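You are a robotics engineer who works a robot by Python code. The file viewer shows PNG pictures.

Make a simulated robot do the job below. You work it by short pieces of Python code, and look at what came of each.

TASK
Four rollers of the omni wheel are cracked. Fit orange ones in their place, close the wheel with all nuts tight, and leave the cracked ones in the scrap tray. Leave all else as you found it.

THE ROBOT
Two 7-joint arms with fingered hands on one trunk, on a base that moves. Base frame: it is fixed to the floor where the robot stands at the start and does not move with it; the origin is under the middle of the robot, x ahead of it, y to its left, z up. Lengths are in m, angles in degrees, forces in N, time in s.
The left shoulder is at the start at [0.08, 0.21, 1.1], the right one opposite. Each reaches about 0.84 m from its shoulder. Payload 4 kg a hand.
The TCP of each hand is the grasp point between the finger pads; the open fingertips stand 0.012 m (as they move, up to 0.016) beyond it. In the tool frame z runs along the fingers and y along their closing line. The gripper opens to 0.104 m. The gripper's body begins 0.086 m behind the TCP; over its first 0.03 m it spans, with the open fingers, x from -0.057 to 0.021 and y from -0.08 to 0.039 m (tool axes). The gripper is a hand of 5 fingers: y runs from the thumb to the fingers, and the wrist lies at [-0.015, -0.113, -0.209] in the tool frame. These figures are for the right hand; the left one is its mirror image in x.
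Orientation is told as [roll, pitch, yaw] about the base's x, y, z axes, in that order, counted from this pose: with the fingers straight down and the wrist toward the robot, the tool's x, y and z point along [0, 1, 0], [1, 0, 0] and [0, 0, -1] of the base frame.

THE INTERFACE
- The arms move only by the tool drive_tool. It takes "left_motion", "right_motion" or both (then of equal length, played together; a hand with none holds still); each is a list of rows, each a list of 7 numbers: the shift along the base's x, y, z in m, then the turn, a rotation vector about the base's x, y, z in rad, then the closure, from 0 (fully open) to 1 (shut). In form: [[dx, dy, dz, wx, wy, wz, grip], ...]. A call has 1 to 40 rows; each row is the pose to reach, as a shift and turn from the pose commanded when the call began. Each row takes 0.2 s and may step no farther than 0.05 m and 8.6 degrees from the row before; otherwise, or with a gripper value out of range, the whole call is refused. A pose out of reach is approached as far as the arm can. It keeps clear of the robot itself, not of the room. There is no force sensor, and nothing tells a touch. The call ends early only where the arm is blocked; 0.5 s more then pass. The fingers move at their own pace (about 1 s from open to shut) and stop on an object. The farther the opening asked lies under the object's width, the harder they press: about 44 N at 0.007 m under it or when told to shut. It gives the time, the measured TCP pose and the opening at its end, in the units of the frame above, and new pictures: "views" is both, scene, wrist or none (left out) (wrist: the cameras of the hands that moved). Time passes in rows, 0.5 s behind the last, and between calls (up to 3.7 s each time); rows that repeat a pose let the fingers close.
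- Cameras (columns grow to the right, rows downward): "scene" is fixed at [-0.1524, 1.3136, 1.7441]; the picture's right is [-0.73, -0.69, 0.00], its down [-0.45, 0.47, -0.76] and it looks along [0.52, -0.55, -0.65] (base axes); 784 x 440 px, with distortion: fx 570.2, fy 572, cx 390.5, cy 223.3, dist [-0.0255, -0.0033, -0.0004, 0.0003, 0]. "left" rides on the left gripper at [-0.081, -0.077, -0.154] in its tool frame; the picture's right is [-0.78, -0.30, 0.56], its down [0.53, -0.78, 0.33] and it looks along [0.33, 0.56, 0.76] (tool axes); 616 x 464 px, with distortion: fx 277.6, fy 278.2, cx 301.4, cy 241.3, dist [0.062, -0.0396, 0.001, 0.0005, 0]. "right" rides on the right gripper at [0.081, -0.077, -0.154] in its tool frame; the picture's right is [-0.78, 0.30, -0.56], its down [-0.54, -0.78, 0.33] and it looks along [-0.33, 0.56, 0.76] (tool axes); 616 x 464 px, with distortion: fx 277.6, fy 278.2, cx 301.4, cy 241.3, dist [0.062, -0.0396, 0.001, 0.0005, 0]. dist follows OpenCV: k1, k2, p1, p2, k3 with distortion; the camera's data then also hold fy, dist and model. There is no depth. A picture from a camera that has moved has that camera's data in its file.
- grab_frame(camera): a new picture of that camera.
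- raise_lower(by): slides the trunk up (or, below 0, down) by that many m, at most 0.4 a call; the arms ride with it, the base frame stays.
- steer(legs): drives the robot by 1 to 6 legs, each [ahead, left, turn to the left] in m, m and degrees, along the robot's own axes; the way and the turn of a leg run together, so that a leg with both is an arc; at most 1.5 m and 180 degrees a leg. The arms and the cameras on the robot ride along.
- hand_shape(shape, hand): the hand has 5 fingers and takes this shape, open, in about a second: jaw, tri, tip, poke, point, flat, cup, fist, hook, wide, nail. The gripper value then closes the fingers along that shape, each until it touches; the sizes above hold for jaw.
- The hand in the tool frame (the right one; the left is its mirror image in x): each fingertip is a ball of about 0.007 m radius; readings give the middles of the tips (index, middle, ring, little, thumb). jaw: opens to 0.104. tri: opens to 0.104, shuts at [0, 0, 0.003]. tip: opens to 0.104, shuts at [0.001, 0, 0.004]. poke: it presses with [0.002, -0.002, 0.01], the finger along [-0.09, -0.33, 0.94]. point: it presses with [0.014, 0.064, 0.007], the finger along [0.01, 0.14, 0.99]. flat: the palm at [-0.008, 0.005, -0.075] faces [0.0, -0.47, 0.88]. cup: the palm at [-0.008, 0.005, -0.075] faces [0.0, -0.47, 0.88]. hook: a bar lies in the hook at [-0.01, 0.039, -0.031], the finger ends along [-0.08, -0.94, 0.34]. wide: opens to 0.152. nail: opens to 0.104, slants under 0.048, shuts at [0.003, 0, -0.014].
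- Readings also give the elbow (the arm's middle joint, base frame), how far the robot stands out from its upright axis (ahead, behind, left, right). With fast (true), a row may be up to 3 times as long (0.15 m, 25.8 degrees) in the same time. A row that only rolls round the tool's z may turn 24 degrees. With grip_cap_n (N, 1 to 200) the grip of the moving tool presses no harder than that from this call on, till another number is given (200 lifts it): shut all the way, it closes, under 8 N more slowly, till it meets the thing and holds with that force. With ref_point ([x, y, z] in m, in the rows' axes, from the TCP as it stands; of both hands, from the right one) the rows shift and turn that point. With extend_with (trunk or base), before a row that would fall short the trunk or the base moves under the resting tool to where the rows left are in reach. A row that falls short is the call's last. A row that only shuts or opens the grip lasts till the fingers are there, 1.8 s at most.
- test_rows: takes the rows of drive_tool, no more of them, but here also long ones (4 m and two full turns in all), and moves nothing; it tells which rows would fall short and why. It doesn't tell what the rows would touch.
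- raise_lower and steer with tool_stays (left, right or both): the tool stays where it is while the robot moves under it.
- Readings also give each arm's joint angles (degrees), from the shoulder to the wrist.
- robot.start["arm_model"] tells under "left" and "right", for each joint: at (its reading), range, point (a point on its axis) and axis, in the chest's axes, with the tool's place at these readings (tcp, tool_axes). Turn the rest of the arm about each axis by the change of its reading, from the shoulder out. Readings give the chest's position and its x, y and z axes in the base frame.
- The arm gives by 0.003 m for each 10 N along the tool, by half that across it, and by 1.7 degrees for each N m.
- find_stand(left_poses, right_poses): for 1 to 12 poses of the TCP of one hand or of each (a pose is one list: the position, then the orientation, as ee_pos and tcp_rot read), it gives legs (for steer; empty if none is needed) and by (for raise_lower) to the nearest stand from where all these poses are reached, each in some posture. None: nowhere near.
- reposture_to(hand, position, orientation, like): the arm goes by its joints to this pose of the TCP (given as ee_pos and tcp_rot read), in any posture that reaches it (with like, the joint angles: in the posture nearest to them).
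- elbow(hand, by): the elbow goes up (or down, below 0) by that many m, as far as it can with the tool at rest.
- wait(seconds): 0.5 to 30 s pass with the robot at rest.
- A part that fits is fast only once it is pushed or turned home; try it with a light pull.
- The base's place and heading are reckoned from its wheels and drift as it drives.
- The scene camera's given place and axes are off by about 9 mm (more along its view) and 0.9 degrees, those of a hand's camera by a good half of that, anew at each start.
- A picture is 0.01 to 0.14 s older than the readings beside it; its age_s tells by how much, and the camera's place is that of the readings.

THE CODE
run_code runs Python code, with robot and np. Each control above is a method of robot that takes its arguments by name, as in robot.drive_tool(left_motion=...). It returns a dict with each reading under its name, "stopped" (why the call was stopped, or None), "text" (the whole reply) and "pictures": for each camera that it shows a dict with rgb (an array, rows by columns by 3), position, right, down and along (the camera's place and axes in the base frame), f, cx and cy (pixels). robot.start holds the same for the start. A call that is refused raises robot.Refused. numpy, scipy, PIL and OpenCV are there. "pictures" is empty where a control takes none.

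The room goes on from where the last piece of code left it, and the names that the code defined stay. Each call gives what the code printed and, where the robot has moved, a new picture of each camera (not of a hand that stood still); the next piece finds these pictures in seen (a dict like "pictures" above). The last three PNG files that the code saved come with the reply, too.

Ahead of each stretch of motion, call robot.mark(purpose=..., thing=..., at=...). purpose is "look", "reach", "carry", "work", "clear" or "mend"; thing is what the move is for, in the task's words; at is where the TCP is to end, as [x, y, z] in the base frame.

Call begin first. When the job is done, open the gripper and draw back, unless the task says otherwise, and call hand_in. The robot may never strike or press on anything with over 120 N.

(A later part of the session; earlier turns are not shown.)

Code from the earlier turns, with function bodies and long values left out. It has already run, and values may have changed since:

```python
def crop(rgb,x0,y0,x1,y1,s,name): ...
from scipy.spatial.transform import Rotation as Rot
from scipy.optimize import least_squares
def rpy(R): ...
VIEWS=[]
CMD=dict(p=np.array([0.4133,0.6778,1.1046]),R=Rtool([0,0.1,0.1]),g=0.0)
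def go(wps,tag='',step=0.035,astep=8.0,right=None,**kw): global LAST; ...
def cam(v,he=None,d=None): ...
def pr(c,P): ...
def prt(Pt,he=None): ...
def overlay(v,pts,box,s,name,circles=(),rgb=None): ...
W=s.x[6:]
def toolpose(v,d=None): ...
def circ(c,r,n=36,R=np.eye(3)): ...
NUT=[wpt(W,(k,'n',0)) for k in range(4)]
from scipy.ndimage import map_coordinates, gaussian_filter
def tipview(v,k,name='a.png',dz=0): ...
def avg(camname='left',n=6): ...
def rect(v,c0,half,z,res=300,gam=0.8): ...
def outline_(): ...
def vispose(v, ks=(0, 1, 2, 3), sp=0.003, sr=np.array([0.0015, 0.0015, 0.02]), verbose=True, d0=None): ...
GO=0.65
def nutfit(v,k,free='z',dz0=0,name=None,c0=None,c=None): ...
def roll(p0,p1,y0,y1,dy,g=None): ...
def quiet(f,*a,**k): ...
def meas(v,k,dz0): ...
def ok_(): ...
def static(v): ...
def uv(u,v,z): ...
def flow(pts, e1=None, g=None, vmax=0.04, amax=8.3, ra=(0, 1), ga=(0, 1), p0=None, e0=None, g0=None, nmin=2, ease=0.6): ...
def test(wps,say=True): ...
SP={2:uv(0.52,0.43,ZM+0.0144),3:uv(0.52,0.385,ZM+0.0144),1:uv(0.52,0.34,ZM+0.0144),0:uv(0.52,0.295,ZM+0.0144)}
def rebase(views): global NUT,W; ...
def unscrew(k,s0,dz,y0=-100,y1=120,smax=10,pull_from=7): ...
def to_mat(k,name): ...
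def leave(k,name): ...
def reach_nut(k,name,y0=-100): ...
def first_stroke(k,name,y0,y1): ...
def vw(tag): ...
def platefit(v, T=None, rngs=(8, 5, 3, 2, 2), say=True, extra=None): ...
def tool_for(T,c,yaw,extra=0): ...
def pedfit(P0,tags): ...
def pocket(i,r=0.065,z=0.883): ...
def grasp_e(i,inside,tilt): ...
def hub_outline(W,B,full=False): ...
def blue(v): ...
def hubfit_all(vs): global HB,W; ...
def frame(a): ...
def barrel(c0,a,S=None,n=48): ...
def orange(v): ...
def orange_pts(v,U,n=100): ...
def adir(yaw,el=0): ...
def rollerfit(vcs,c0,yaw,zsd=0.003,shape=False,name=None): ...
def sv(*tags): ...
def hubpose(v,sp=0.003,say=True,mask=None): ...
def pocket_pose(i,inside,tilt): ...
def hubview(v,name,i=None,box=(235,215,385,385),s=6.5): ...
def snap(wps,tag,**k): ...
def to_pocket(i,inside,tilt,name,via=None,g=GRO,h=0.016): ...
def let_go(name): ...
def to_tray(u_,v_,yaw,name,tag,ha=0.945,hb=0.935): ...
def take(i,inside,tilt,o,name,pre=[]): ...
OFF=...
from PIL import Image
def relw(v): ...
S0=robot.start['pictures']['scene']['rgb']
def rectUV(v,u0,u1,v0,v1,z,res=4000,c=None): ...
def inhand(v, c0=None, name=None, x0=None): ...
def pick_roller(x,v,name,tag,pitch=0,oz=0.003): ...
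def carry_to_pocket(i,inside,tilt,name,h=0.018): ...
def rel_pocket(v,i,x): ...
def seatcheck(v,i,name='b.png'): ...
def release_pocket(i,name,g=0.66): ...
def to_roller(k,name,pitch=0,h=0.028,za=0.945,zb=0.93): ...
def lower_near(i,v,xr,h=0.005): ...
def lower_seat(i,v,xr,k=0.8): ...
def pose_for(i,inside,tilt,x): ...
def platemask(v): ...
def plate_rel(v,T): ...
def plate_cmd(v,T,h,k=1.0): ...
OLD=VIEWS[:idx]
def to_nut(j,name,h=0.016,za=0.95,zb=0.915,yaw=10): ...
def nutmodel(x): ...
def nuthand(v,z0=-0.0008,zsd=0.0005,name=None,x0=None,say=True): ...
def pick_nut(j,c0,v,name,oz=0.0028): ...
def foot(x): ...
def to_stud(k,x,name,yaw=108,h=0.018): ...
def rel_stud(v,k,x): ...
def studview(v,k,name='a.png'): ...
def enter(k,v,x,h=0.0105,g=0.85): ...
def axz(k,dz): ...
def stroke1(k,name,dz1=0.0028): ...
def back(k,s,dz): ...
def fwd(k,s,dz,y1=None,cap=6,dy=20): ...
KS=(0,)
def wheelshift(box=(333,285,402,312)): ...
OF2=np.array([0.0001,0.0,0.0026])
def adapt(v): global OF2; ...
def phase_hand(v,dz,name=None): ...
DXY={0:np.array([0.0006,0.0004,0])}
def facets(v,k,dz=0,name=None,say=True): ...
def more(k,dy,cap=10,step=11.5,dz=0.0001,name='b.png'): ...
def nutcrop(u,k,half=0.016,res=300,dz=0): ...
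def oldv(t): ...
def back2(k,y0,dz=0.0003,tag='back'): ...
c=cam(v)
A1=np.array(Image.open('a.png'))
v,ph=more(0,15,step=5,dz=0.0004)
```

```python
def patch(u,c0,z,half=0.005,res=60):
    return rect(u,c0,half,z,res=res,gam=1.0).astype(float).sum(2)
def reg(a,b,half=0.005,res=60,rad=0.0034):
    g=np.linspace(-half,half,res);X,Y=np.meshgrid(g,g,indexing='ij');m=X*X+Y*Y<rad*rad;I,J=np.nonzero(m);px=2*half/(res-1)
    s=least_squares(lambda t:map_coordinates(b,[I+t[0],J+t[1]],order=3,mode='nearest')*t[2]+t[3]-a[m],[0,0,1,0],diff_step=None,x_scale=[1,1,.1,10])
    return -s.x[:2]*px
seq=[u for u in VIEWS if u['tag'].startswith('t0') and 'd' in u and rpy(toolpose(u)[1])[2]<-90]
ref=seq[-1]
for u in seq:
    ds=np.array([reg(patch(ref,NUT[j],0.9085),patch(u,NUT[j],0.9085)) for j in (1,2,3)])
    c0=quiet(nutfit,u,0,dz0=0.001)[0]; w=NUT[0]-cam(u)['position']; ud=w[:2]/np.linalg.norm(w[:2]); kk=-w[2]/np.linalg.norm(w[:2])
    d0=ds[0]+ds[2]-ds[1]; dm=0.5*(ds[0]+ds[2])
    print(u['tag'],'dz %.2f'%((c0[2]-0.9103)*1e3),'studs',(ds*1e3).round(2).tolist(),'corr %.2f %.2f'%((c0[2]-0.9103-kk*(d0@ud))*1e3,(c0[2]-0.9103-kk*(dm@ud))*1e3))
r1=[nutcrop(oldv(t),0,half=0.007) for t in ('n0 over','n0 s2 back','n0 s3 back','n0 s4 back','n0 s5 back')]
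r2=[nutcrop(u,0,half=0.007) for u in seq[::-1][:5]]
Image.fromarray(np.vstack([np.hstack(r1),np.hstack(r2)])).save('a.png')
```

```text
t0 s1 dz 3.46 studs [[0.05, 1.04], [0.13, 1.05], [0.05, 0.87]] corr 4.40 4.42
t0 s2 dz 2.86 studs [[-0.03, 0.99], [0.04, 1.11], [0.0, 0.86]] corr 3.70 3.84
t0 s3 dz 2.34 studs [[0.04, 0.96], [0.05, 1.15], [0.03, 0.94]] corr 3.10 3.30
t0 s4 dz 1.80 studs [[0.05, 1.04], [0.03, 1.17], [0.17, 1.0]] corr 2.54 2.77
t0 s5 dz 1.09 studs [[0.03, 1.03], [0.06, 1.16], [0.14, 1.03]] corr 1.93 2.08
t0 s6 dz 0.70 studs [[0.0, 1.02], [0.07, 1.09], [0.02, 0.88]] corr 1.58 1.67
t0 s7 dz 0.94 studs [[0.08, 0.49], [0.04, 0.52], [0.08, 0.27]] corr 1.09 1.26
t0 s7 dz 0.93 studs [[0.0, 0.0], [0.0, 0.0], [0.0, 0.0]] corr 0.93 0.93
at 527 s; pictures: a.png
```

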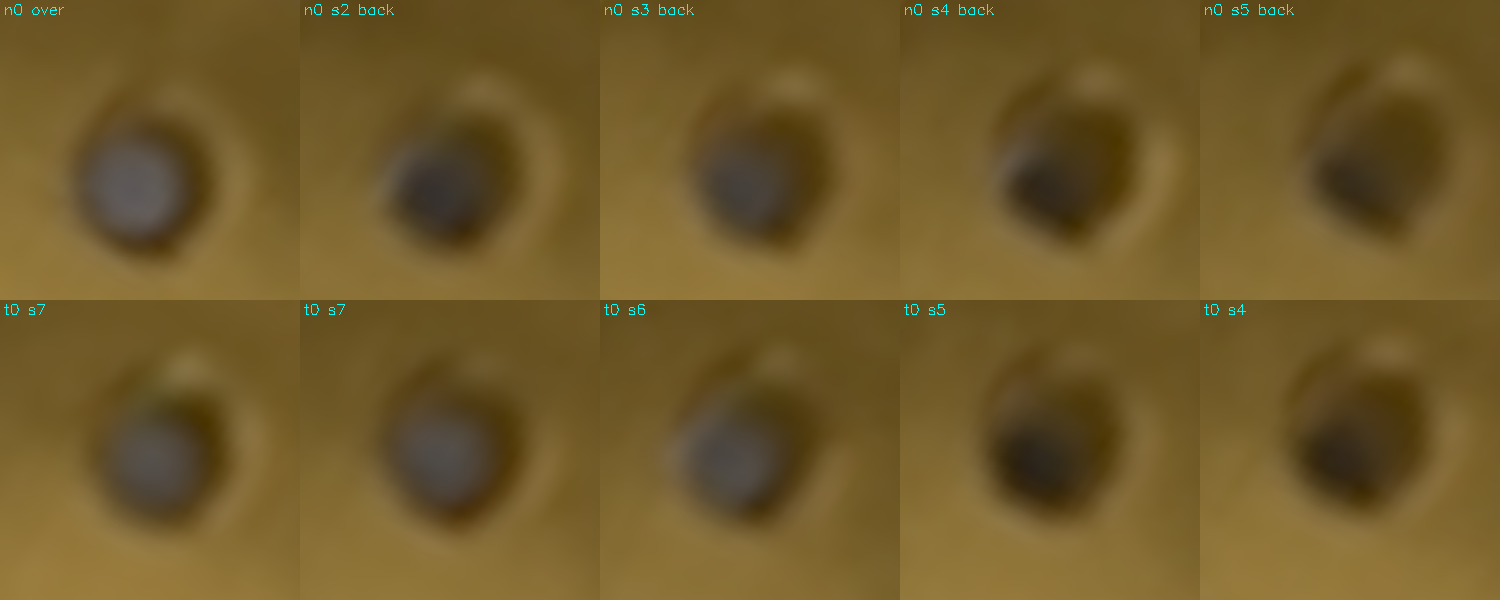

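```python
DXY[0]=np.array([0.0006,-0.0005,0])
print(facets(ref,0)[0])
v,ph=back2(0,-48,dz=0.0004)
GC=0.85
v,ph=more(0,20,cap=17,step=5,dz=0.0004,name='c.png'); A1=np.array(Image.open('a.png'))
v,ph=more(0,20,cap=17,step=5,dz=0.0004); Image.fromarray(np.vstack([A1,np.array(Image.open('a.png'))])).save('a.png'); GC=0.84
```

```text
facets t0 s7 phase 21.6 q 0.63
21.565217439196974
t0 back        t 529.5 dz 1.03 ph 22.1 nut-in-tool [ 1.   1.  -0.9] err [-1.1 -0.6  2.3] d [-0.6 -0.4] -0.42 rad [25.5 25.5 26.7] thx -0.1 yaw -47.7  
   facets t0 back phase 24.3 q 0.28
t0 s7          t 531.9 dz 1.02 ph 24.7 nut-in-tool [-1.5  0.7 -1.2] err [1.  0.5 2.1] d [ 1.8 -0.9] -0.01 rad [17.1 16.7 17.2] thx -4.8 yaw -67.5  
   facets t0 s7 phase 26.5 q 0.34
wheel shift px (1 px ~ 2.2 mm) [array([-0.12,  0.16]), array([-0.25,  0.28])]
   w 0.0189 [[-8.2, 16.4, 3.3], [8.7, 13.9, 3.1], [-4.8, -16.2, 1.8]]
t0 s7          t 533.1 dz 0.97 ph  0.3 nut-in-tool [-0.9  1.  -1.2] err [0.7 0.3 2. ] d [ 1.4 -0.5] 1.26 rad [16.9 16.1 17.2] thx -2.2 yaw -87.6  
   facets t0 s7 phase 5.6 q 0.66
wheel shift px (1 px ~ 2.2 mm) [array([-0.08,  0.15]), array([-0.15,  0.09])]
   w 0.0185 [[-8.5, 16.0, 3.9], [8.7, 13.9, 3.1], [-2.2, -16.2, 2.0]]
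at 533 s; pictures: scene, left, c.png, b.png, a.png
```

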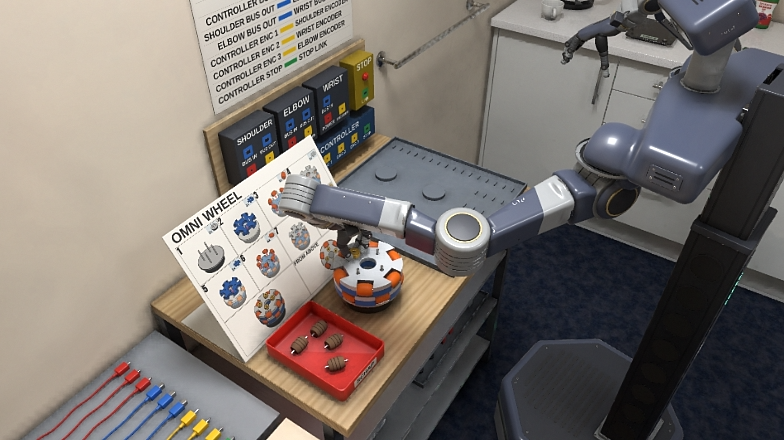

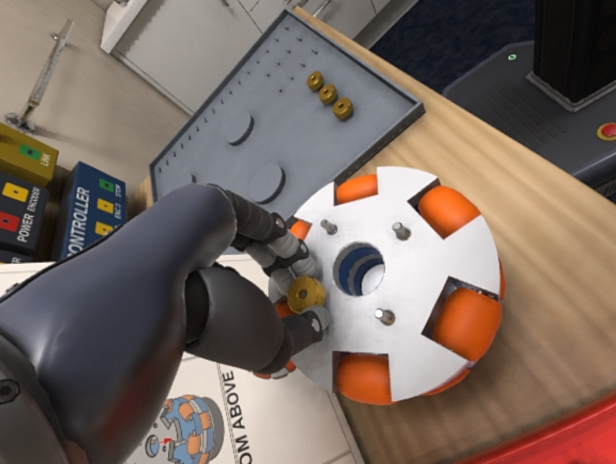

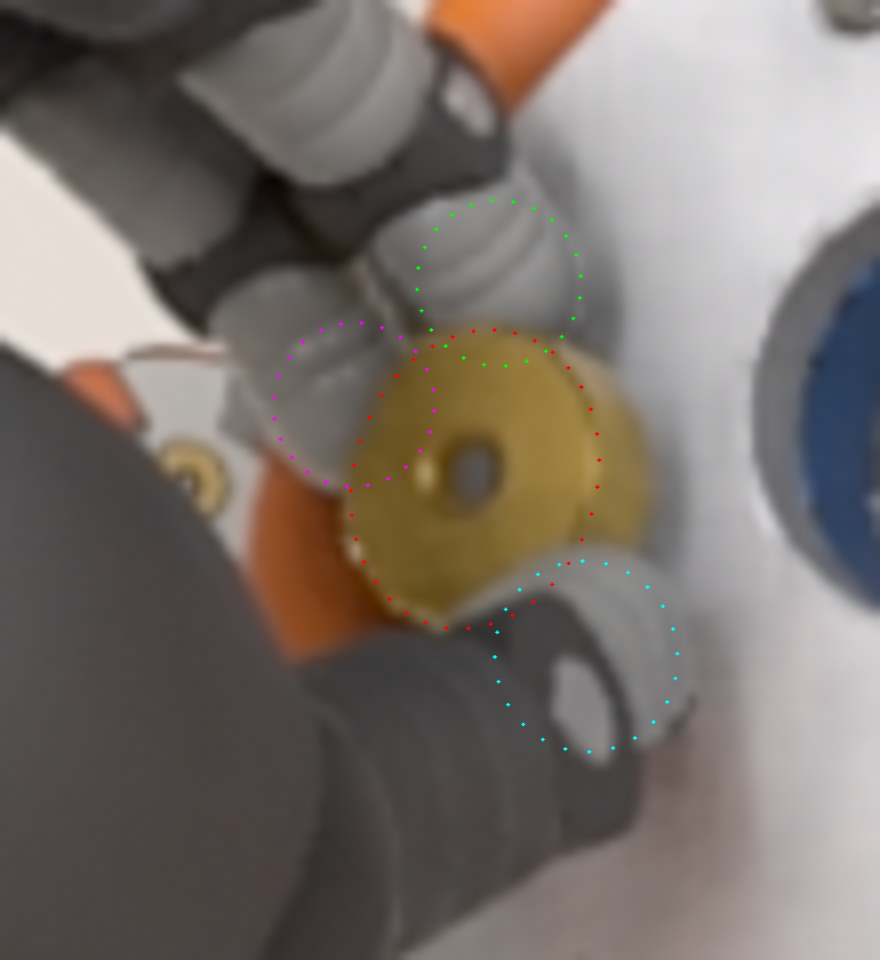

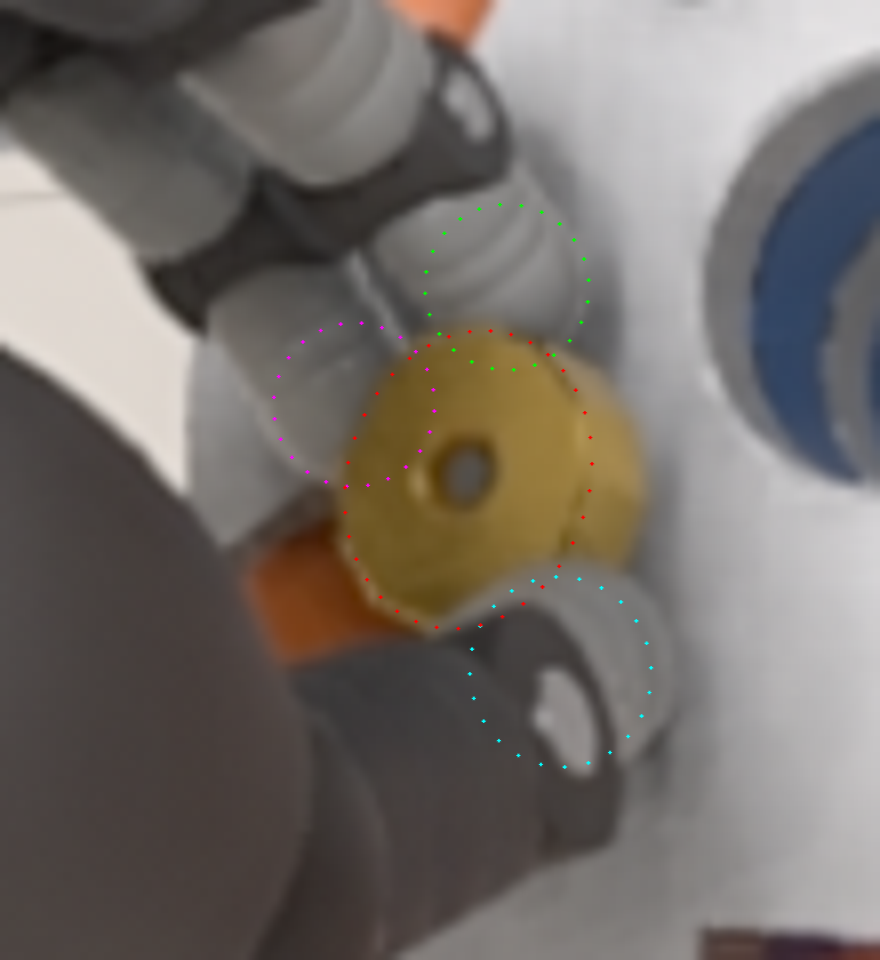

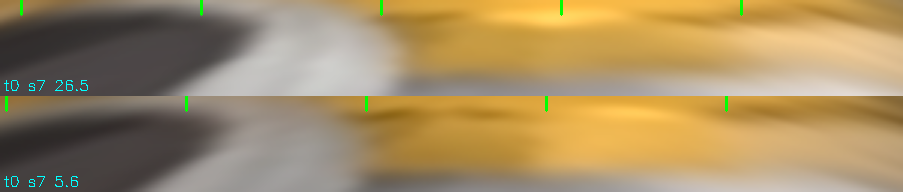

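```python
def plate_world(u):
    p,R=toolpose(u); T=platefit(u,(R.T@(np.r_[W[:3]]-p),R.T@Rot.from_rotvec([0,0,W[3]]).as_matrix()),rngs=(3,2,2),say=False)
    p,R=toolpose(u,np.zeros(6)); return np.r_[(p+R@T[0]-W[:3])*1e3,Rot.from_matrix(R@T[1]).as_euler('xyz',degrees=True)]
for nm,us in (('old n0',[u for u in OLD if u['tag'].startswith('n0 s') and 'd' in u]),('new',[u for u in VIEWS if u['tag'].startswith('t0') and 'd' in u])):
    for side in (lambda y:y<-80,lambda y:y>100,lambda y:-80<=y<=100):
        E=np.array([plate_world(u) for u in us if side(rpy(toolpose(u)[1])[2])])
        if len(E): print(nm,len(E),'mean',E.mean(0).round(2),'sd',E.std(0).round(2))
print('last',plate_world(v).round(2))
u=v; ds=np.array([reg(patch(ref,NUT[j],0.9085),patch(u,NUT[j],0.9085)) for j in (1,2,3)]); print((ds*1e3).round(2))
c=cam(v); overlay(v,[pr(c,outline_()[0]),pr(c,np.vstack([circ(np.r_[NUT[j][:2],0.9085],0.0022) for j in range(4)]))],(260,155,515,415),4.2,'c.png')
S=avg('scene',8); crop(S,325,240,415,320,10,'a.png'); crop(S0,325,240,415,320,10,'b.png')
```

```text
old n0 6 mean [-0.92  0.01  0.57 -0.12 -0.05  9.81] sd [0.85 0.35 0.3  0.1  0.13 0.14]
old n0 7 mean [-1.54 -0.15  0.82 -0.27  0.04 10.03] sd [0.3  0.69 0.35 0.1  0.08 0.19]
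new 9 mean [-1.06 -0.41  0.4   0.01  0.08  9.13] sd [0.46 0.68 0.19 0.12 0.14 0.42]
new 6 mean [-2.01 -0.3   0.78 -0.11  0.03  9.71] sd [0.51 0.41 0.7  0.07 0.13 0.11]
new 12 mean [-0.88  0.49  0.44  0.08  0.12  9.38] sd [0.82 0.63 0.45 0.13 0.17 0.31]
last [-1.49  1.29  0.59  0.1   0.22  7.99]
[[-0.03 -0.08]
 [-0.21 -0.16]
 [-0.16 -0.27]]
at 533 s; pictures: c.png, a.png, b.png
```

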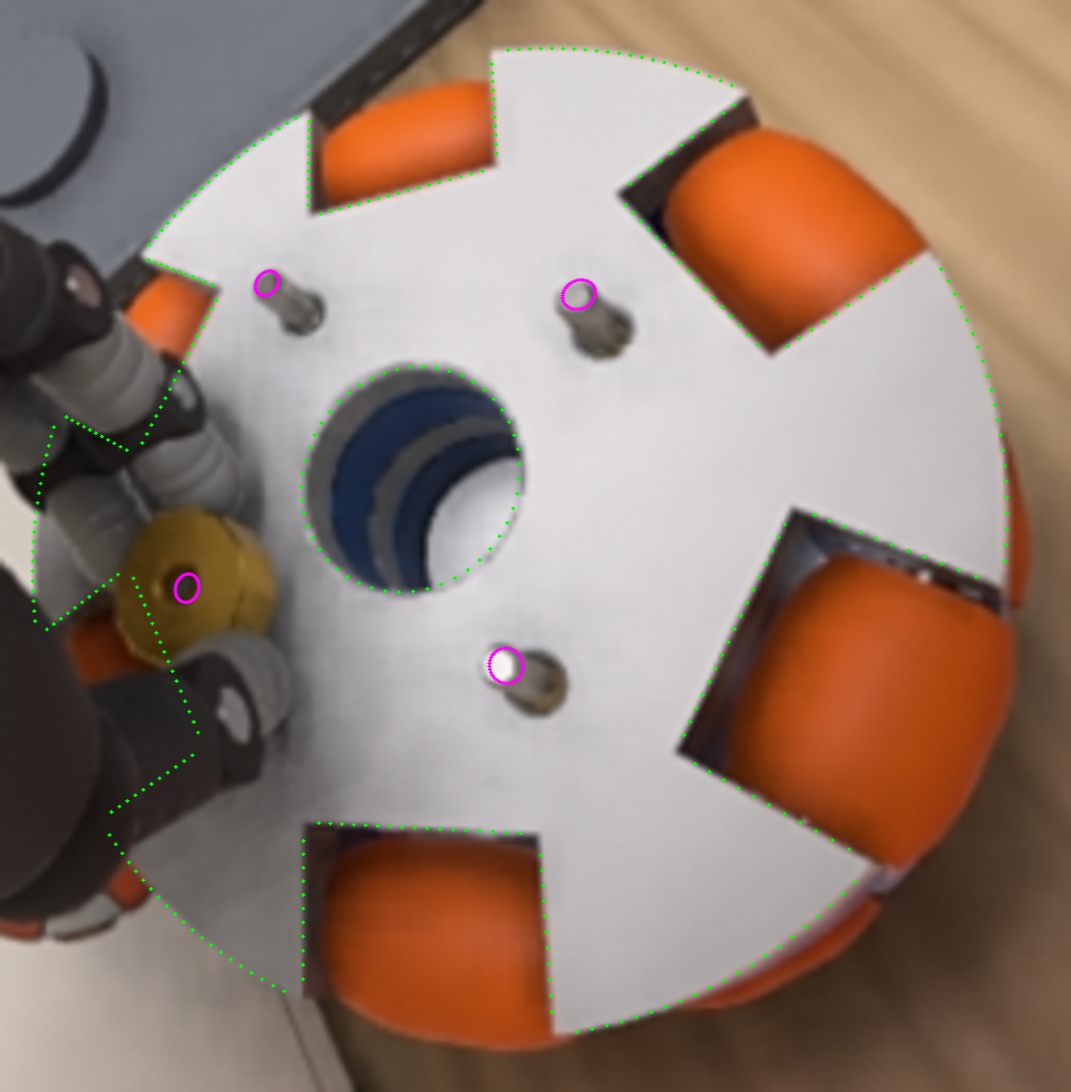

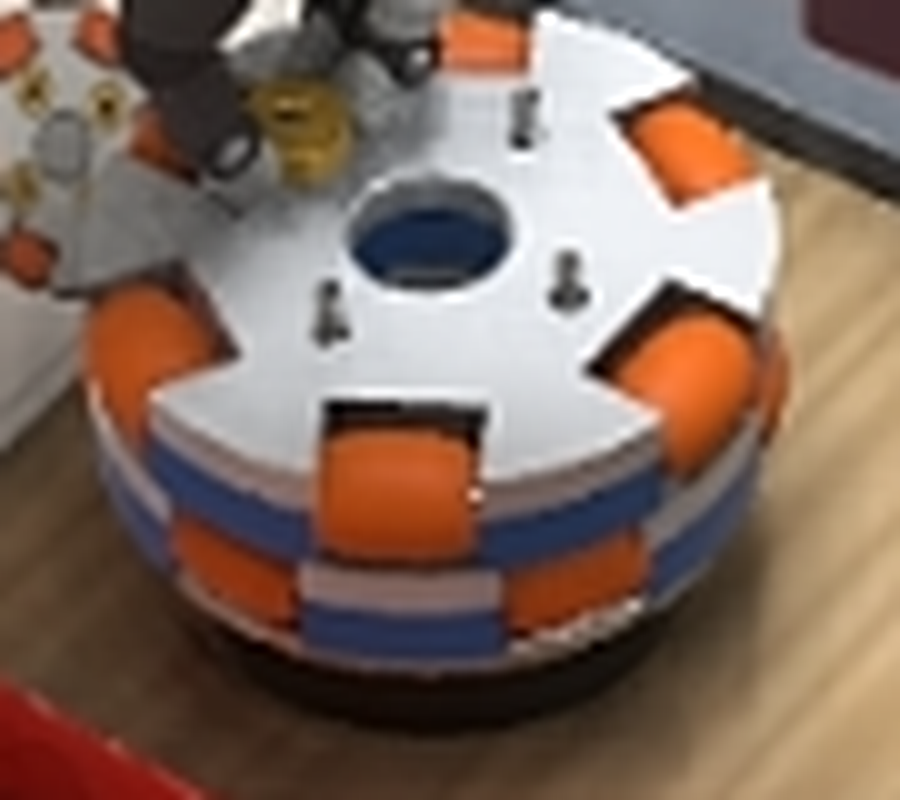

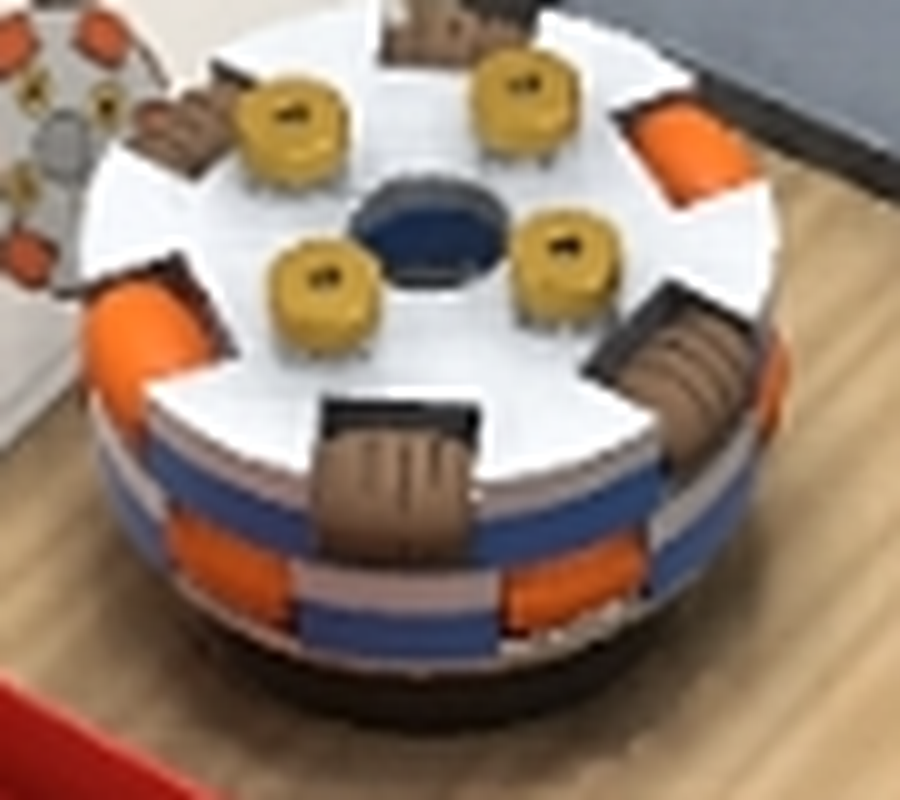

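```python
v=quiet(go,[(None,None,GO)],'t0 open'); meas(v,0,0.0003); v['rgb']=avg(n=8); ph,im=facets(v,0); Image.fromarray(im).save('a.png'); wheelshift(); print(plate_world(v).round(2))
ds=np.array([reg(patch(ref,NUT[j],0.9085),patch(v,NUT[j],0.9085)) for j in (1,2,3)]); print((ds*1e3).round(2))
Image.fromarray(np.hstack([nutcrop(u,0,res=500) for u in (oldv('n0 over'),v,oldv('n0 s2 back'))])).save('b.png')
```

```text
t0 open        t 534.6 dz 1.05 ph  0.4 nut-in-tool [ 0.3  1.2 -1.2] err [-0.6  0.5  2.1] d [ 0.6 -0.3] -0.20 rad [26.  26.2 27.3] thx -0.7 yaw -87.9  
   facets t0 open phase 2.3 q 0.52
wheel shift px (1 px ~ 2.2 mm) [array([-0.08,  0.11]), array([-0.13,  0.03])]
[-0.61  0.21  0.28  0.06  0.32  9.43]
[[-0.14  0.03]
 [-0.26 -0.02]
 [-0.21 -0.19]]
at 535 s; pictures: scene, left, a.png, b.png
```

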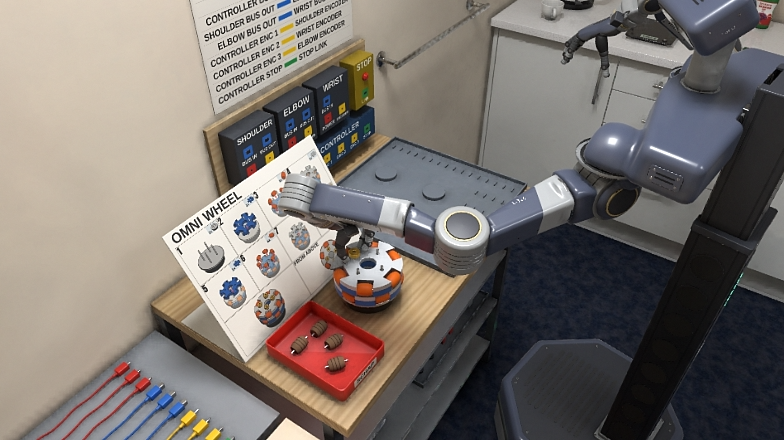

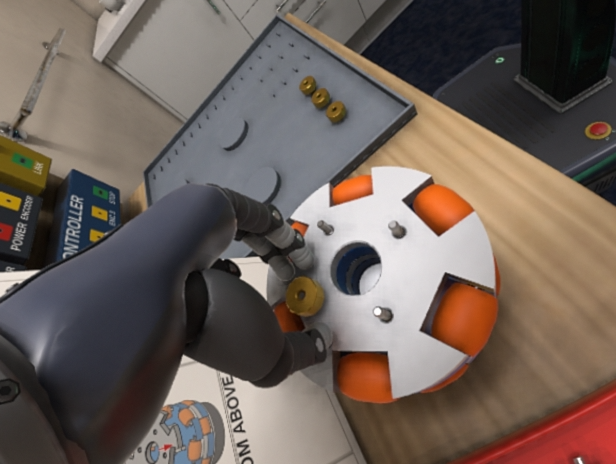

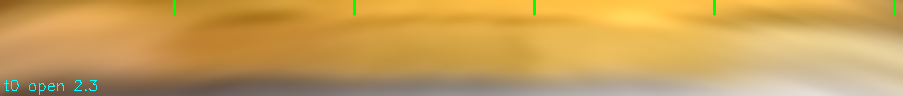

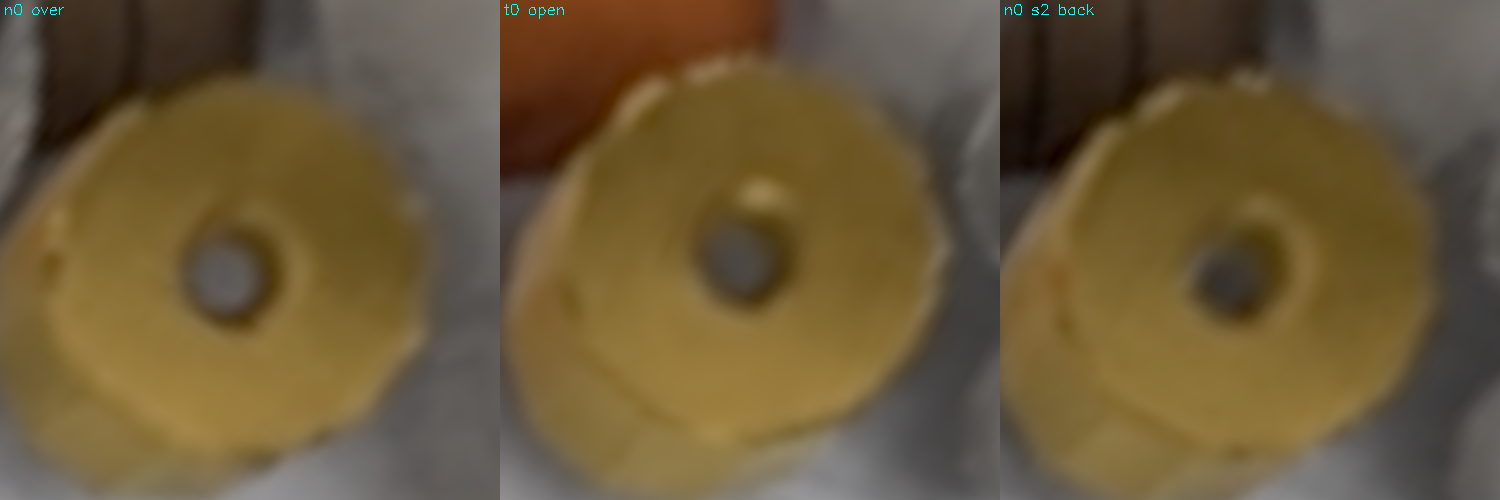

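```python
def to_nut(j,name,h=0.016,za=0.948,zb=0.905,yaw=10):
    e=[0,0,yaw]; tp=SP[j]+[-0.0005,0,-0.0008]; p=CMD['p'].copy(); e0=rpy(CMD['R'])
    robot.mark(purpose='reach',thing=name,at=[float(x) for x in tp])
    a=p*0.9+tp*0.1;a[2]=za;b=p*0.25+tp*0.75;b[2]=zb; p1=p+[0,0,0.018]
    wps=[(p+[0,0,0.007],None,None),(p1,None,None)]+flow([a,b,tp-OFF+[0,0,0.04],tp-OFF+[0,0,h]],e,p0=p1,ra=(0.0,0.88),vmax=0.036,ease=0.4)
    if test(wps+[(tp-OFF,None,None)]):
        v=snap(wps,'m%d over'%j); c0,_,_,ph=nutfit(v,j,free='xy',c0=SP[j]+[-0.0005,0,0],name='a.png'); print(c0,toolpose(v)[0]-CMD['p'],np.degrees(ph)%30); return v,c0,ph
v,c0,ph=to_nut(3,'second nut')
```

```text
17 rows: every row is in reach
t 538.8 pos [0.4456, 0.4703, 0.8349] rot [-0.1, 0.0, 10.3] w 0.0382 q [82.1, 67.9, -107.4, 131.2, 28.9, -75.5, 65.8] elb [0.1573, 0.7093, 1.0227] stop None
   rows 16 err mm [-0.5455  0.552   2.9   ] deg [-0.1  -0.02  0.3 ]
m3 over nut 3 dz 0.00 phase 23.1 dxy [2.75 1.44] dr,dh [0. 0.] med 0.32 84
[0.4475 0.4709 0.8194] [-0.0007  0.0008  0.0026] 23.070476711397617
at 539 s; pictures: scene, left, a.png
```

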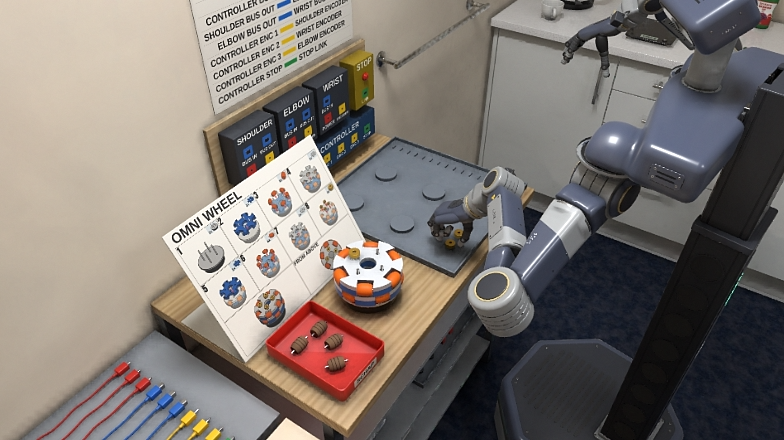

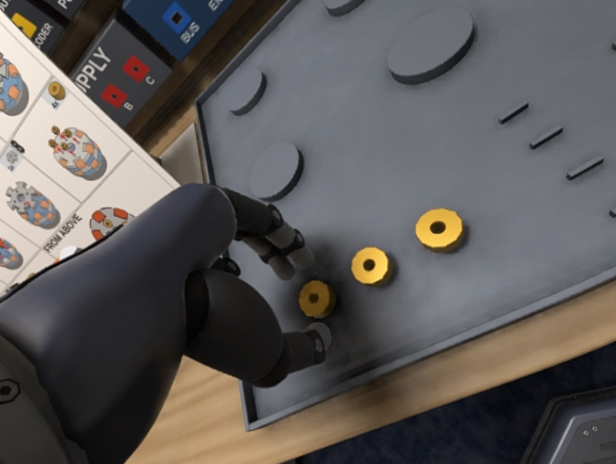

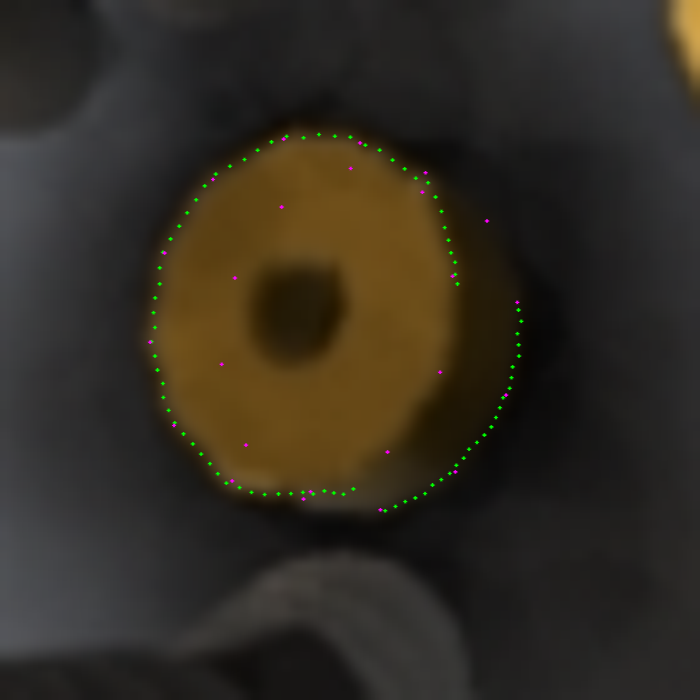

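```python
xn=pick_nut(3,c0,v,'second nut')
for k in (1,2,3): DXY[k]=np.array([0.0003,-0.0004,0])
def rel_stud(v,k,x):
    p,R=toolpose(v); f=p+R@foot(x); t=p+R@x[:3]; d=f-NUT[k]-DXY[k]+[0,0,0.0144]
    print('foot rel stud mm',(d*1000).round(2),'top',((t-NUT[k]-DXY[k])*1000).round(2),'err',((p-CMD['p'])*1000).round(1)); return d
def axz(k,dz): return NUT[k]+DXY[k]*0.7+[0,0,dz-0.0008]-OF2
OFF_=OFF.copy(); OFF=np.array([-0.0005,0.0001,0.0026])
if xn is not None and np.abs(xn[3:5]).max()<0.08:
    v,x2=to_stud(2,xn,'second nut'); rel_stud(v,2,xn)
```

```text
t 541.2 pos [0.4466, 0.4708, 0.8189] rot [-0.1, 0.0, 10.3] w 0.0215 q [82.9, 66.1, -110.8, 129.5, 25.4, -73.4, 66.0] elb [0.1542, 0.711, 1.0171] stop None
   rows 4 err mm [-1.546   0.6703  2.9884] deg [-0.1  -0.02  0.3 ]
0.0215 [[-8.9, 16.2, 3.6], [8.7, 16.2, 3.9], [0.3, -18.0, 2.7]]
m3 closed top [ 0.39  1.78 -0.24] tilt [2.2 0.5] ph 16.0 foot [ 0.53  1.22 14.14] rh 3.61 bias 0.30 64 24 13 med 0.17
t 542.3 pos [0.4473, 0.4704, 0.8389] rot [-0.1, 0.0, 10.3] w 0.0204 q [81.6, 68.6, -106.2, 131.4, 30.1, -76.0, 65.8] elb [0.1601, 0.7104, 1.0225] stop None
   rows 3 err mm [-0.846   0.2703  2.9884] deg [-0.1  -0.02  0.3 ]
0.0204
m3 lifted top [ 0.24  1.01 -0.31] tilt [ 1.4 -2.8] ph 16.7 foot [-0.46  0.66 14.07] rh 3.75 bias 0.45 62 24 22 med 0.23
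27 rows: every row is in reach
t 546.2 pos [0.4494, 0.7029, 0.9276] rot [0.0, -0.3, 108.3] w 0.0188 q [73.6, 102.4, -99.1, 97.7, 72.7, -103.8, 129.4] elb [0.2013, 0.7149, 1.1948] stop None
   rows 15 err mm [-0.5393  0.2182  2.2094] deg [0.29 0.09 0.3 ]
s2 over n 299 med px 0.13 d mm [ 0.7 -1.   0. ] [-0.04 -0.05 -0.2 ] TCP [0.4498 0.7021 0.9278] [ -0.05  -0.23 108.03]
s2 over top [-0.5   0.   -0.31] tilt [-5.6  0.4] ph 16.8 foot [-0.39  1.41 14.02] rh 2.99 bias 0.01 28 4 19 med 0.18
foot rel stud mm [-0.27  0.44 17.89] top [ 0.28 -0.92 17.81] err [-0.2 -0.6  2.4]
foot rel stud mm [ 0.03 -0.25 17.83] top [-0.74 -0.19 17.81] err [-0.2 -0.6  2.4]
at 546 s; pictures: scene, left, b.png, a.png
```

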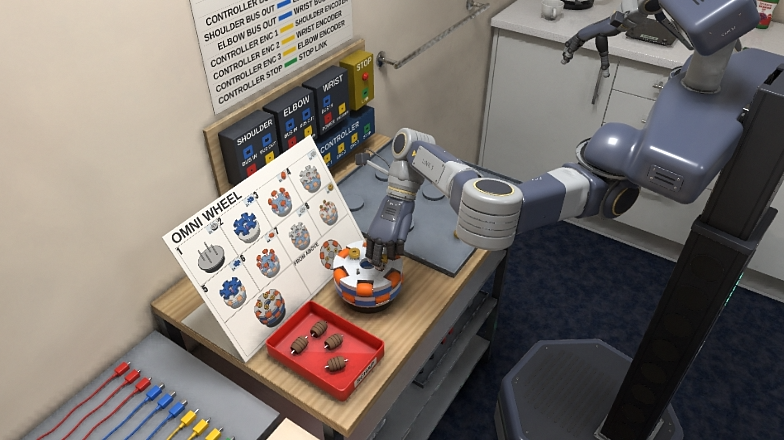

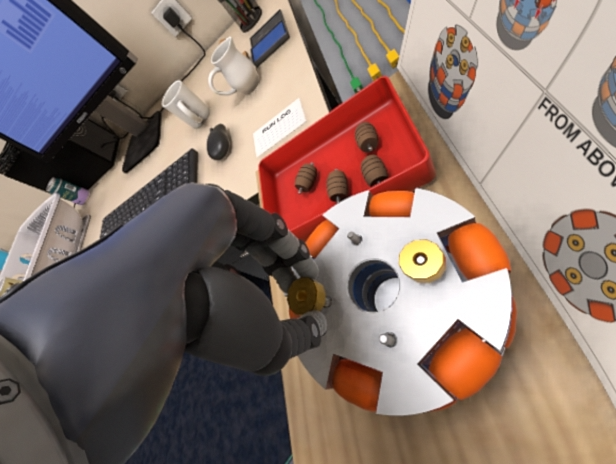

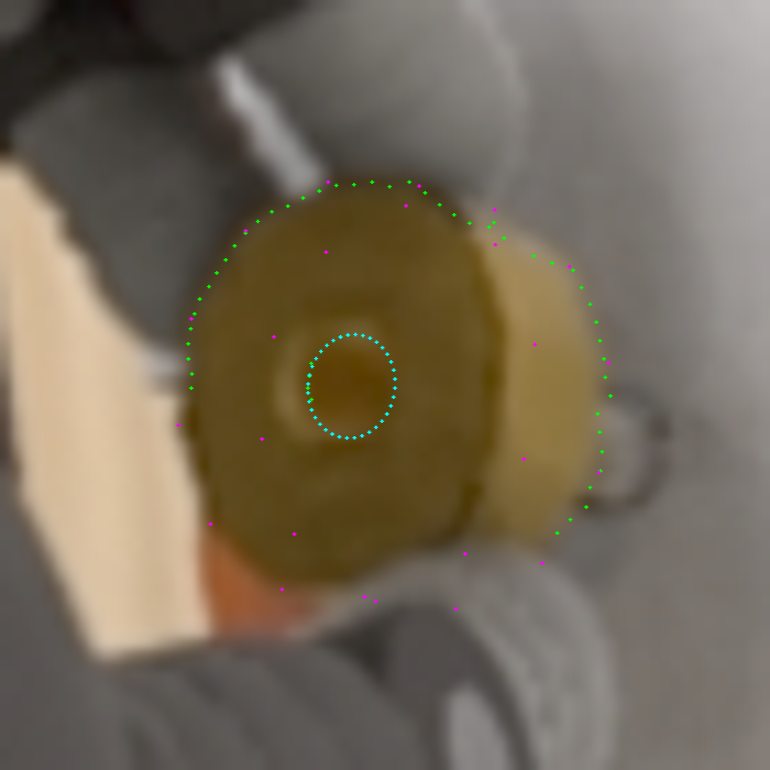

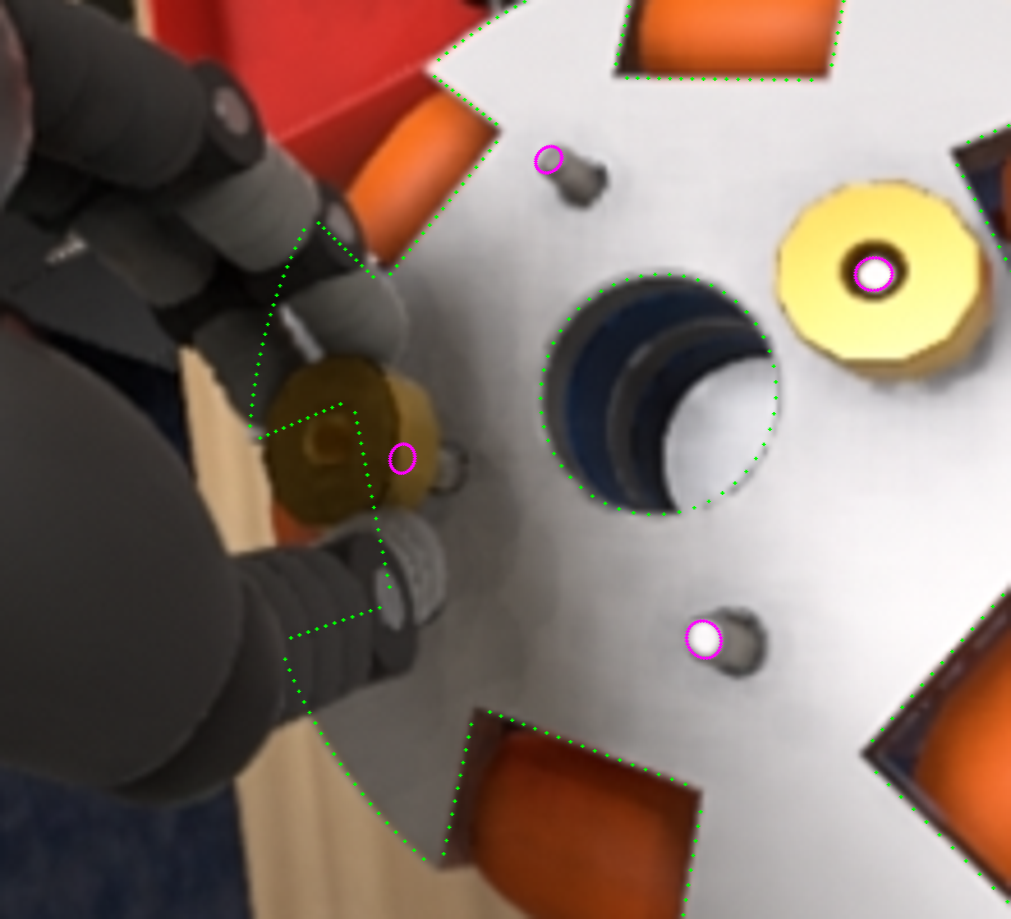

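```python
for k in range(4): DXY[k]=np.array([0.00015,-0.0002,0])
def nutshift(v0,v1):
    u=prt([0,0,0.002])[0]; Y,X=np.mgrid[0:464,0:616]; m=(X-u[0])**2+(Y-u[1])**2<13**2
    a=gaussian_filter(np.asarray(v0['rgb'],float),(0.6,0.6,0)); b=gaussian_filter(np.asarray(v1['rgb'],float),(0.6,0.6,0)); I,J=np.nonzero(m)
    s=least_squares(lambda t:np.concatenate([map_coordinates(b[...,c],[I+t[1],J+t[0]],order=3)*t[2+c]-a[I,J,c] for c in range(3)]),[0,0,1,1,1],loss='soft_l1',f_scale=3)
    print('   nut shift px',s.x[:2].round(2)); return s.x[:2]
def put_on(k,v,x):
    v0=v; v,x2=enter(k,v,x,h=0.0095); s=nutshift(v0,v)
    if s[0]<-1.0 or x2[0]+x2[1]-x[0]-x[1]>0.0015: print('check'); return v,False
    d=rel_stud(v,k,x); q=CMD['p']-d*[0.6,0.6,1]
    v=snap([(q+[0,0,0.0033],None,None,0.0022)],'s%d down'%k); vispose(v,KS+(k,),verbose=False); nuthand(v,x[2],zsd=0.0002,x0=x,name='a.png'); rel_stud(v,k,x); nutshift(v0,v); return v,True
xn=np.r_[0.0001,0.0009,-0.0003,0,np.radians(-1),np.radians(16.5)]
v,good=put_on(2,v,xn)
```

```text
foot rel stud mm [-0.19 -0.32 17.81] top [-0.42 -0.45 17.81] err [-0.2 -0.6  2.4]
t 547.3 pos [0.4477, 0.7032, 0.9206] rot [0.0, -0.3, 108.3] w 0.0188 q [73.6, 101.4, -99.9, 97.8, 71.8, -103.3, 129.9] elb [0.2026, 0.7161, 1.192] stop None
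   rows 4 err mm [-2.3976  0.2482  3.5177] deg [0.29 0.09 0.3 ]
s2 enter top [-0.16  0.26 -0.31] tilt [-4.6 -2.3] ph 18.5 foot [-0.74  1.42 14.03] rh 2.65 bias 0.13 26 5 19 med 0.18
foot rel stud mm [-0.74  0.1  10.22] top [-0.97 -0.04 10.22] err [-0.9 -0.5  3.2]
   nut shift px [-0.03 -0.21]
foot rel stud mm [-0.74  0.1  10.22] top [-0.97 -0.04 10.22] err [-0.9 -0.5  3.2]
t 548.4 pos [0.4484, 0.7029, 0.9127] rot [-0.2, 0.1, 108.2] w 0.0193 q [73.3, 102.4, -102.1, 97.7, 72.9, -100.8, 130.7] elb [0.2056, 0.7157, 1.1982] stop None
   rows 4 err mm [-2.1416  0.0108  2.5417] deg [-0.03 -0.22  0.2 ]
s2 down top [-0.92  0.68 -0.32] tilt [-3.   1.9] ph 15.5 foot [-0.44  1.44 14.06] rh 3.00 bias 0.26 36 16 18 med 0.17
foot rel stud mm [-0.15  0.33  3.16] top [-0.45  0.27  3.16] err [-0.8 -0.1  3. ]
   nut shift px [-0.01 -1.12]
at 548 s; pictures: scene, left, b.png, a.png
```

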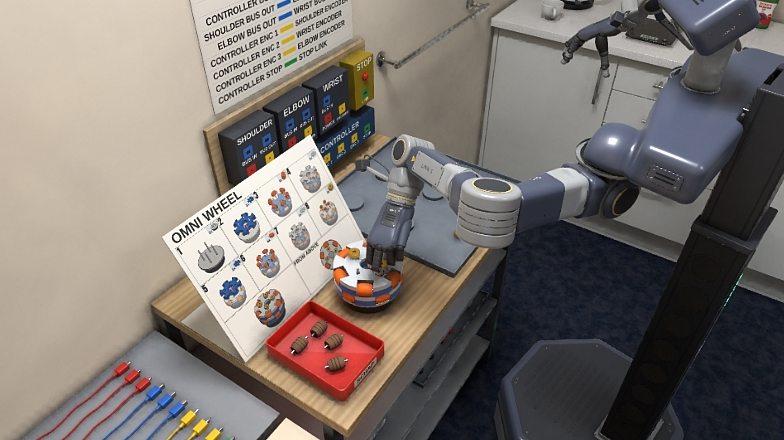

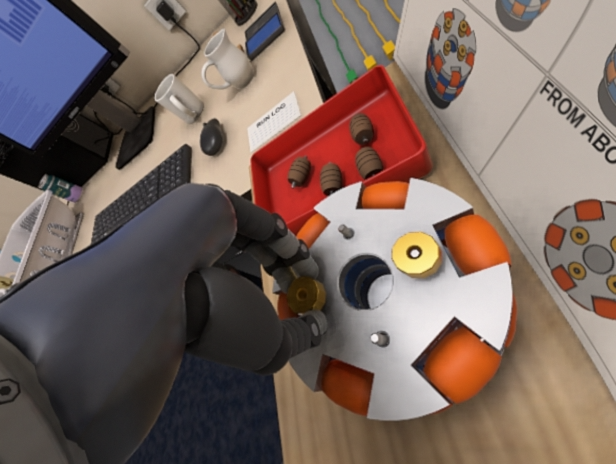

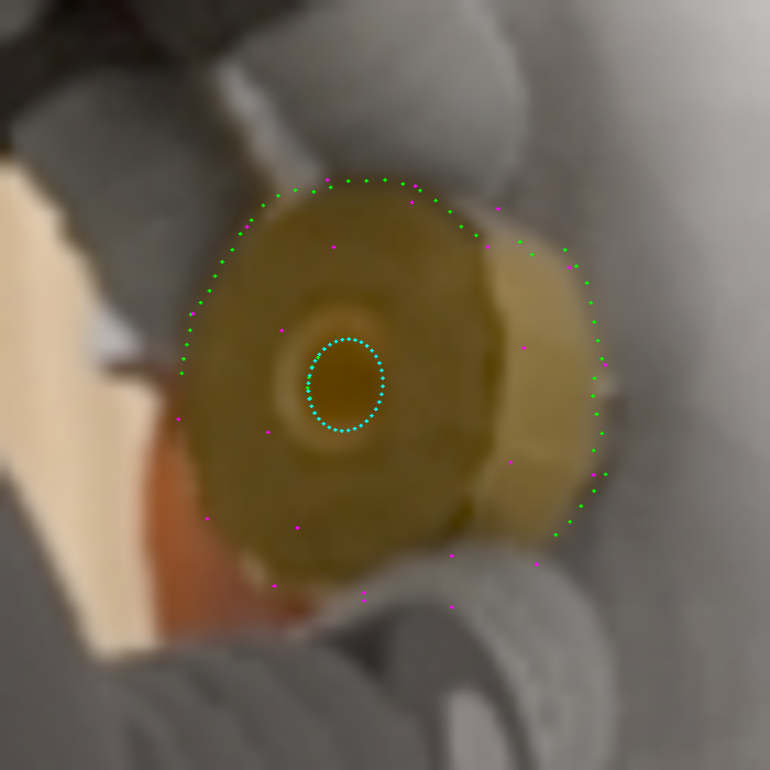

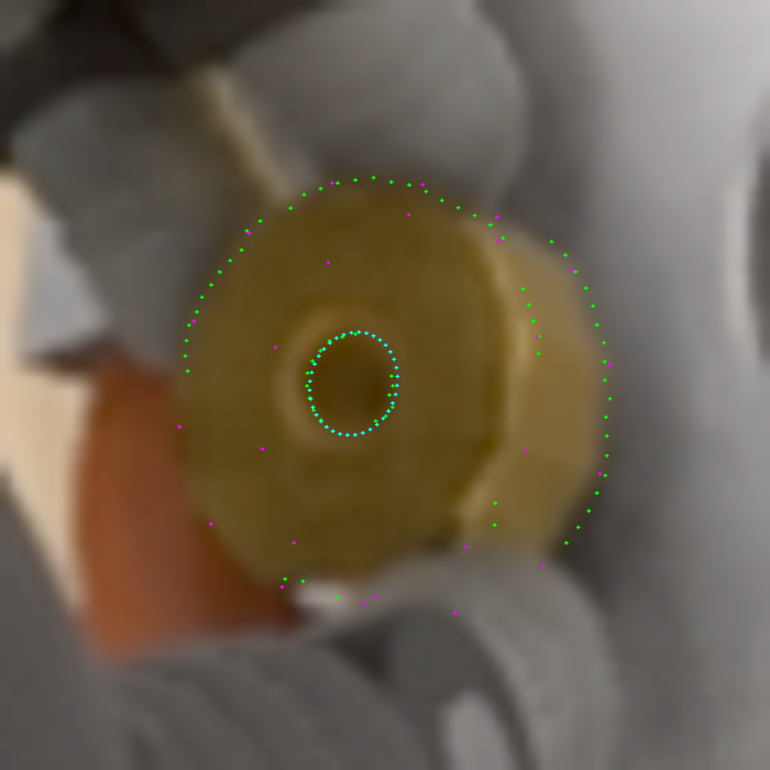

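```python
def run_down(k,name,n=6):
    global KS,OF2
    KS=tuple(KS)+(k,); OF2=0.5*(OF2+(toolpose(VIEWS[-1])[0]-CMD['p']))
    v,dz=stroke1(k,name,0.003); adapt(v); hs=[dz]; facets(v,k,0.0033)
    for s in range(2,n+1):
        a=0.0039-0.00056*(s-1)
        if not ok_(): return v,hs
        v,_=back(k,s,a); adapt(v)
        if not ok_(): return v,hs
        v,dz=fwd(k,s,a-0.00056); adapt(v); hs.append(dz); facets(v,k,a-0.00056)
        if s>=3 and hs[-3]-dz<0.0005: print('not descending'); return v,hs
    return v,hs
print(robot.start['arm_model']['left']['joints'][6] if 'joints' in robot.start['arm_model']['left'] else '')
if test(roll(CMD['p'],CMD['p'],108,-95,20)+roll(CMD['p'],CMD['p'],-95,120,22)):
    v,hs=run_down(2,'second nut'); tipview(v,2,'a.png',0.0005); wheelshift()
```

```text
21 rows: every row is in reach
t2 s1          t 551.4 dz 3.84 ph 19.8 nut-in-tool [ 0.1  0.6 -1.5] err [-0.6  0.4  2.6] d [0.6 0.9] -0.06 rad [17.  16.9 19. ] thx 0.0 yaw -94.9  
   facets t2 s1 phase 11.7 q 0.27
t2 s2 back     t 555.2 dz 3.02 ph  7.8 nut-in-tool [ 0.6  1.1 -0.2] err [ 0.4 -0.7  2.8] d [ 3.1 -0.3] -0.29 rad [26.1 24.9 27.2] thx -0.2 yaw 120.3  
t2 s2          t 558.8 dz 3.21 ph 20.0 nut-in-tool [ 0.4  0.8 -1.3] err [-0.7  0.7  2.6] d [0.7 0.1] -0.09 rad [17.1 16.8 19.2] thx 0.0 yaw -95.1  
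   facets t2 s2 phase 19.2 q 0.27
t2 s3 back     t 562.6 dz 2.26 ph 17.8 nut-in-tool [0.  1.  0.2] err [ 0.  -0.7  3.1] d [ 2.7 -0.3] -0.19 rad [25.2 25.7 27. ] thx 0.1 yaw 120.2  
t2 s3          t 566.3 dz 2.73 ph 17.8 nut-in-tool [ 0.3  0.4 -1.3] err [-0.6  0.4  2.8] d [0.4 1. ] 0.13 rad [16.7 15.8 18.3] thx 1.4 yaw -95.0  
   facets t2 s3 phase 11.3 q 0.30
t2 s4 back     t 570.0 dz 1.73 ph 13.4 nut-in-tool [ 0.5  0.9 -0.5] err [ 0.4 -0.4  2.6] d [ 1.8 -0.6] -0.24 rad [25.9 25.9 27.3] thx 0.7 yaw 120.2  
t2 s4          t 573.7 dz 2.10 ph 18.4 nut-in-tool [ 0.1  0.3 -1.2] err [-0.2  0.3  2.8] d [0.9 0.5] 0.10 rad [16.9 17.7 19.7] thx -0.6 yaw -95.1  
   facets t2 s4 phase 15.3 q 0.55
t2 s5 back     t 577.4 dz 1.09 ph  8.5 nut-in-tool [-0.   0.4 -0.3] err [-0.1 -0.2  2.6] d [ 2.1 -0.4] -0.24 rad [26.9 26.2 26.6] thx 0.2 yaw 120.1  
t2 s5          t 581.0 dz 1.43 ph 20.6 nut-in-tool [ 0.3  0.3 -1.4] err [-0.5  0.4  2.5] d [0.7 0.2] 0.07 rad [17.1 17.3 18.3] thx -0.4 yaw -94.9  
   facets t2 s5 phase 9.1 q 0.28
t2 s6 back     t 585.4 dz 0.52 ph 12.4 nut-in-tool [-0.4  0.6 -0.5] err [-0.4 -0.5  2.3] d [ 0.4 -0.5] -0.09 rad [25.7 25.9 26.9] thx -1.0 yaw 120.4  
t2 s6          t 589.0 dz 1.06 ph 20.4 nut-in-tool [-0.1  0.5 -2. ] err [-0.2  0.5  1.9] d [0.7 0.3] 0.30 rad [16.5 17.2 18.6] thx 0.0 yaw -95.0  
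   facets t2 s6 phase 13.6 q 0.15
wheel shift px (1 px ~ 2.2 mm) [array([-0.07,  0.12]), array([-0.13,  0.2 ])]
at 589 s; pictures: scene, left, a.png
```

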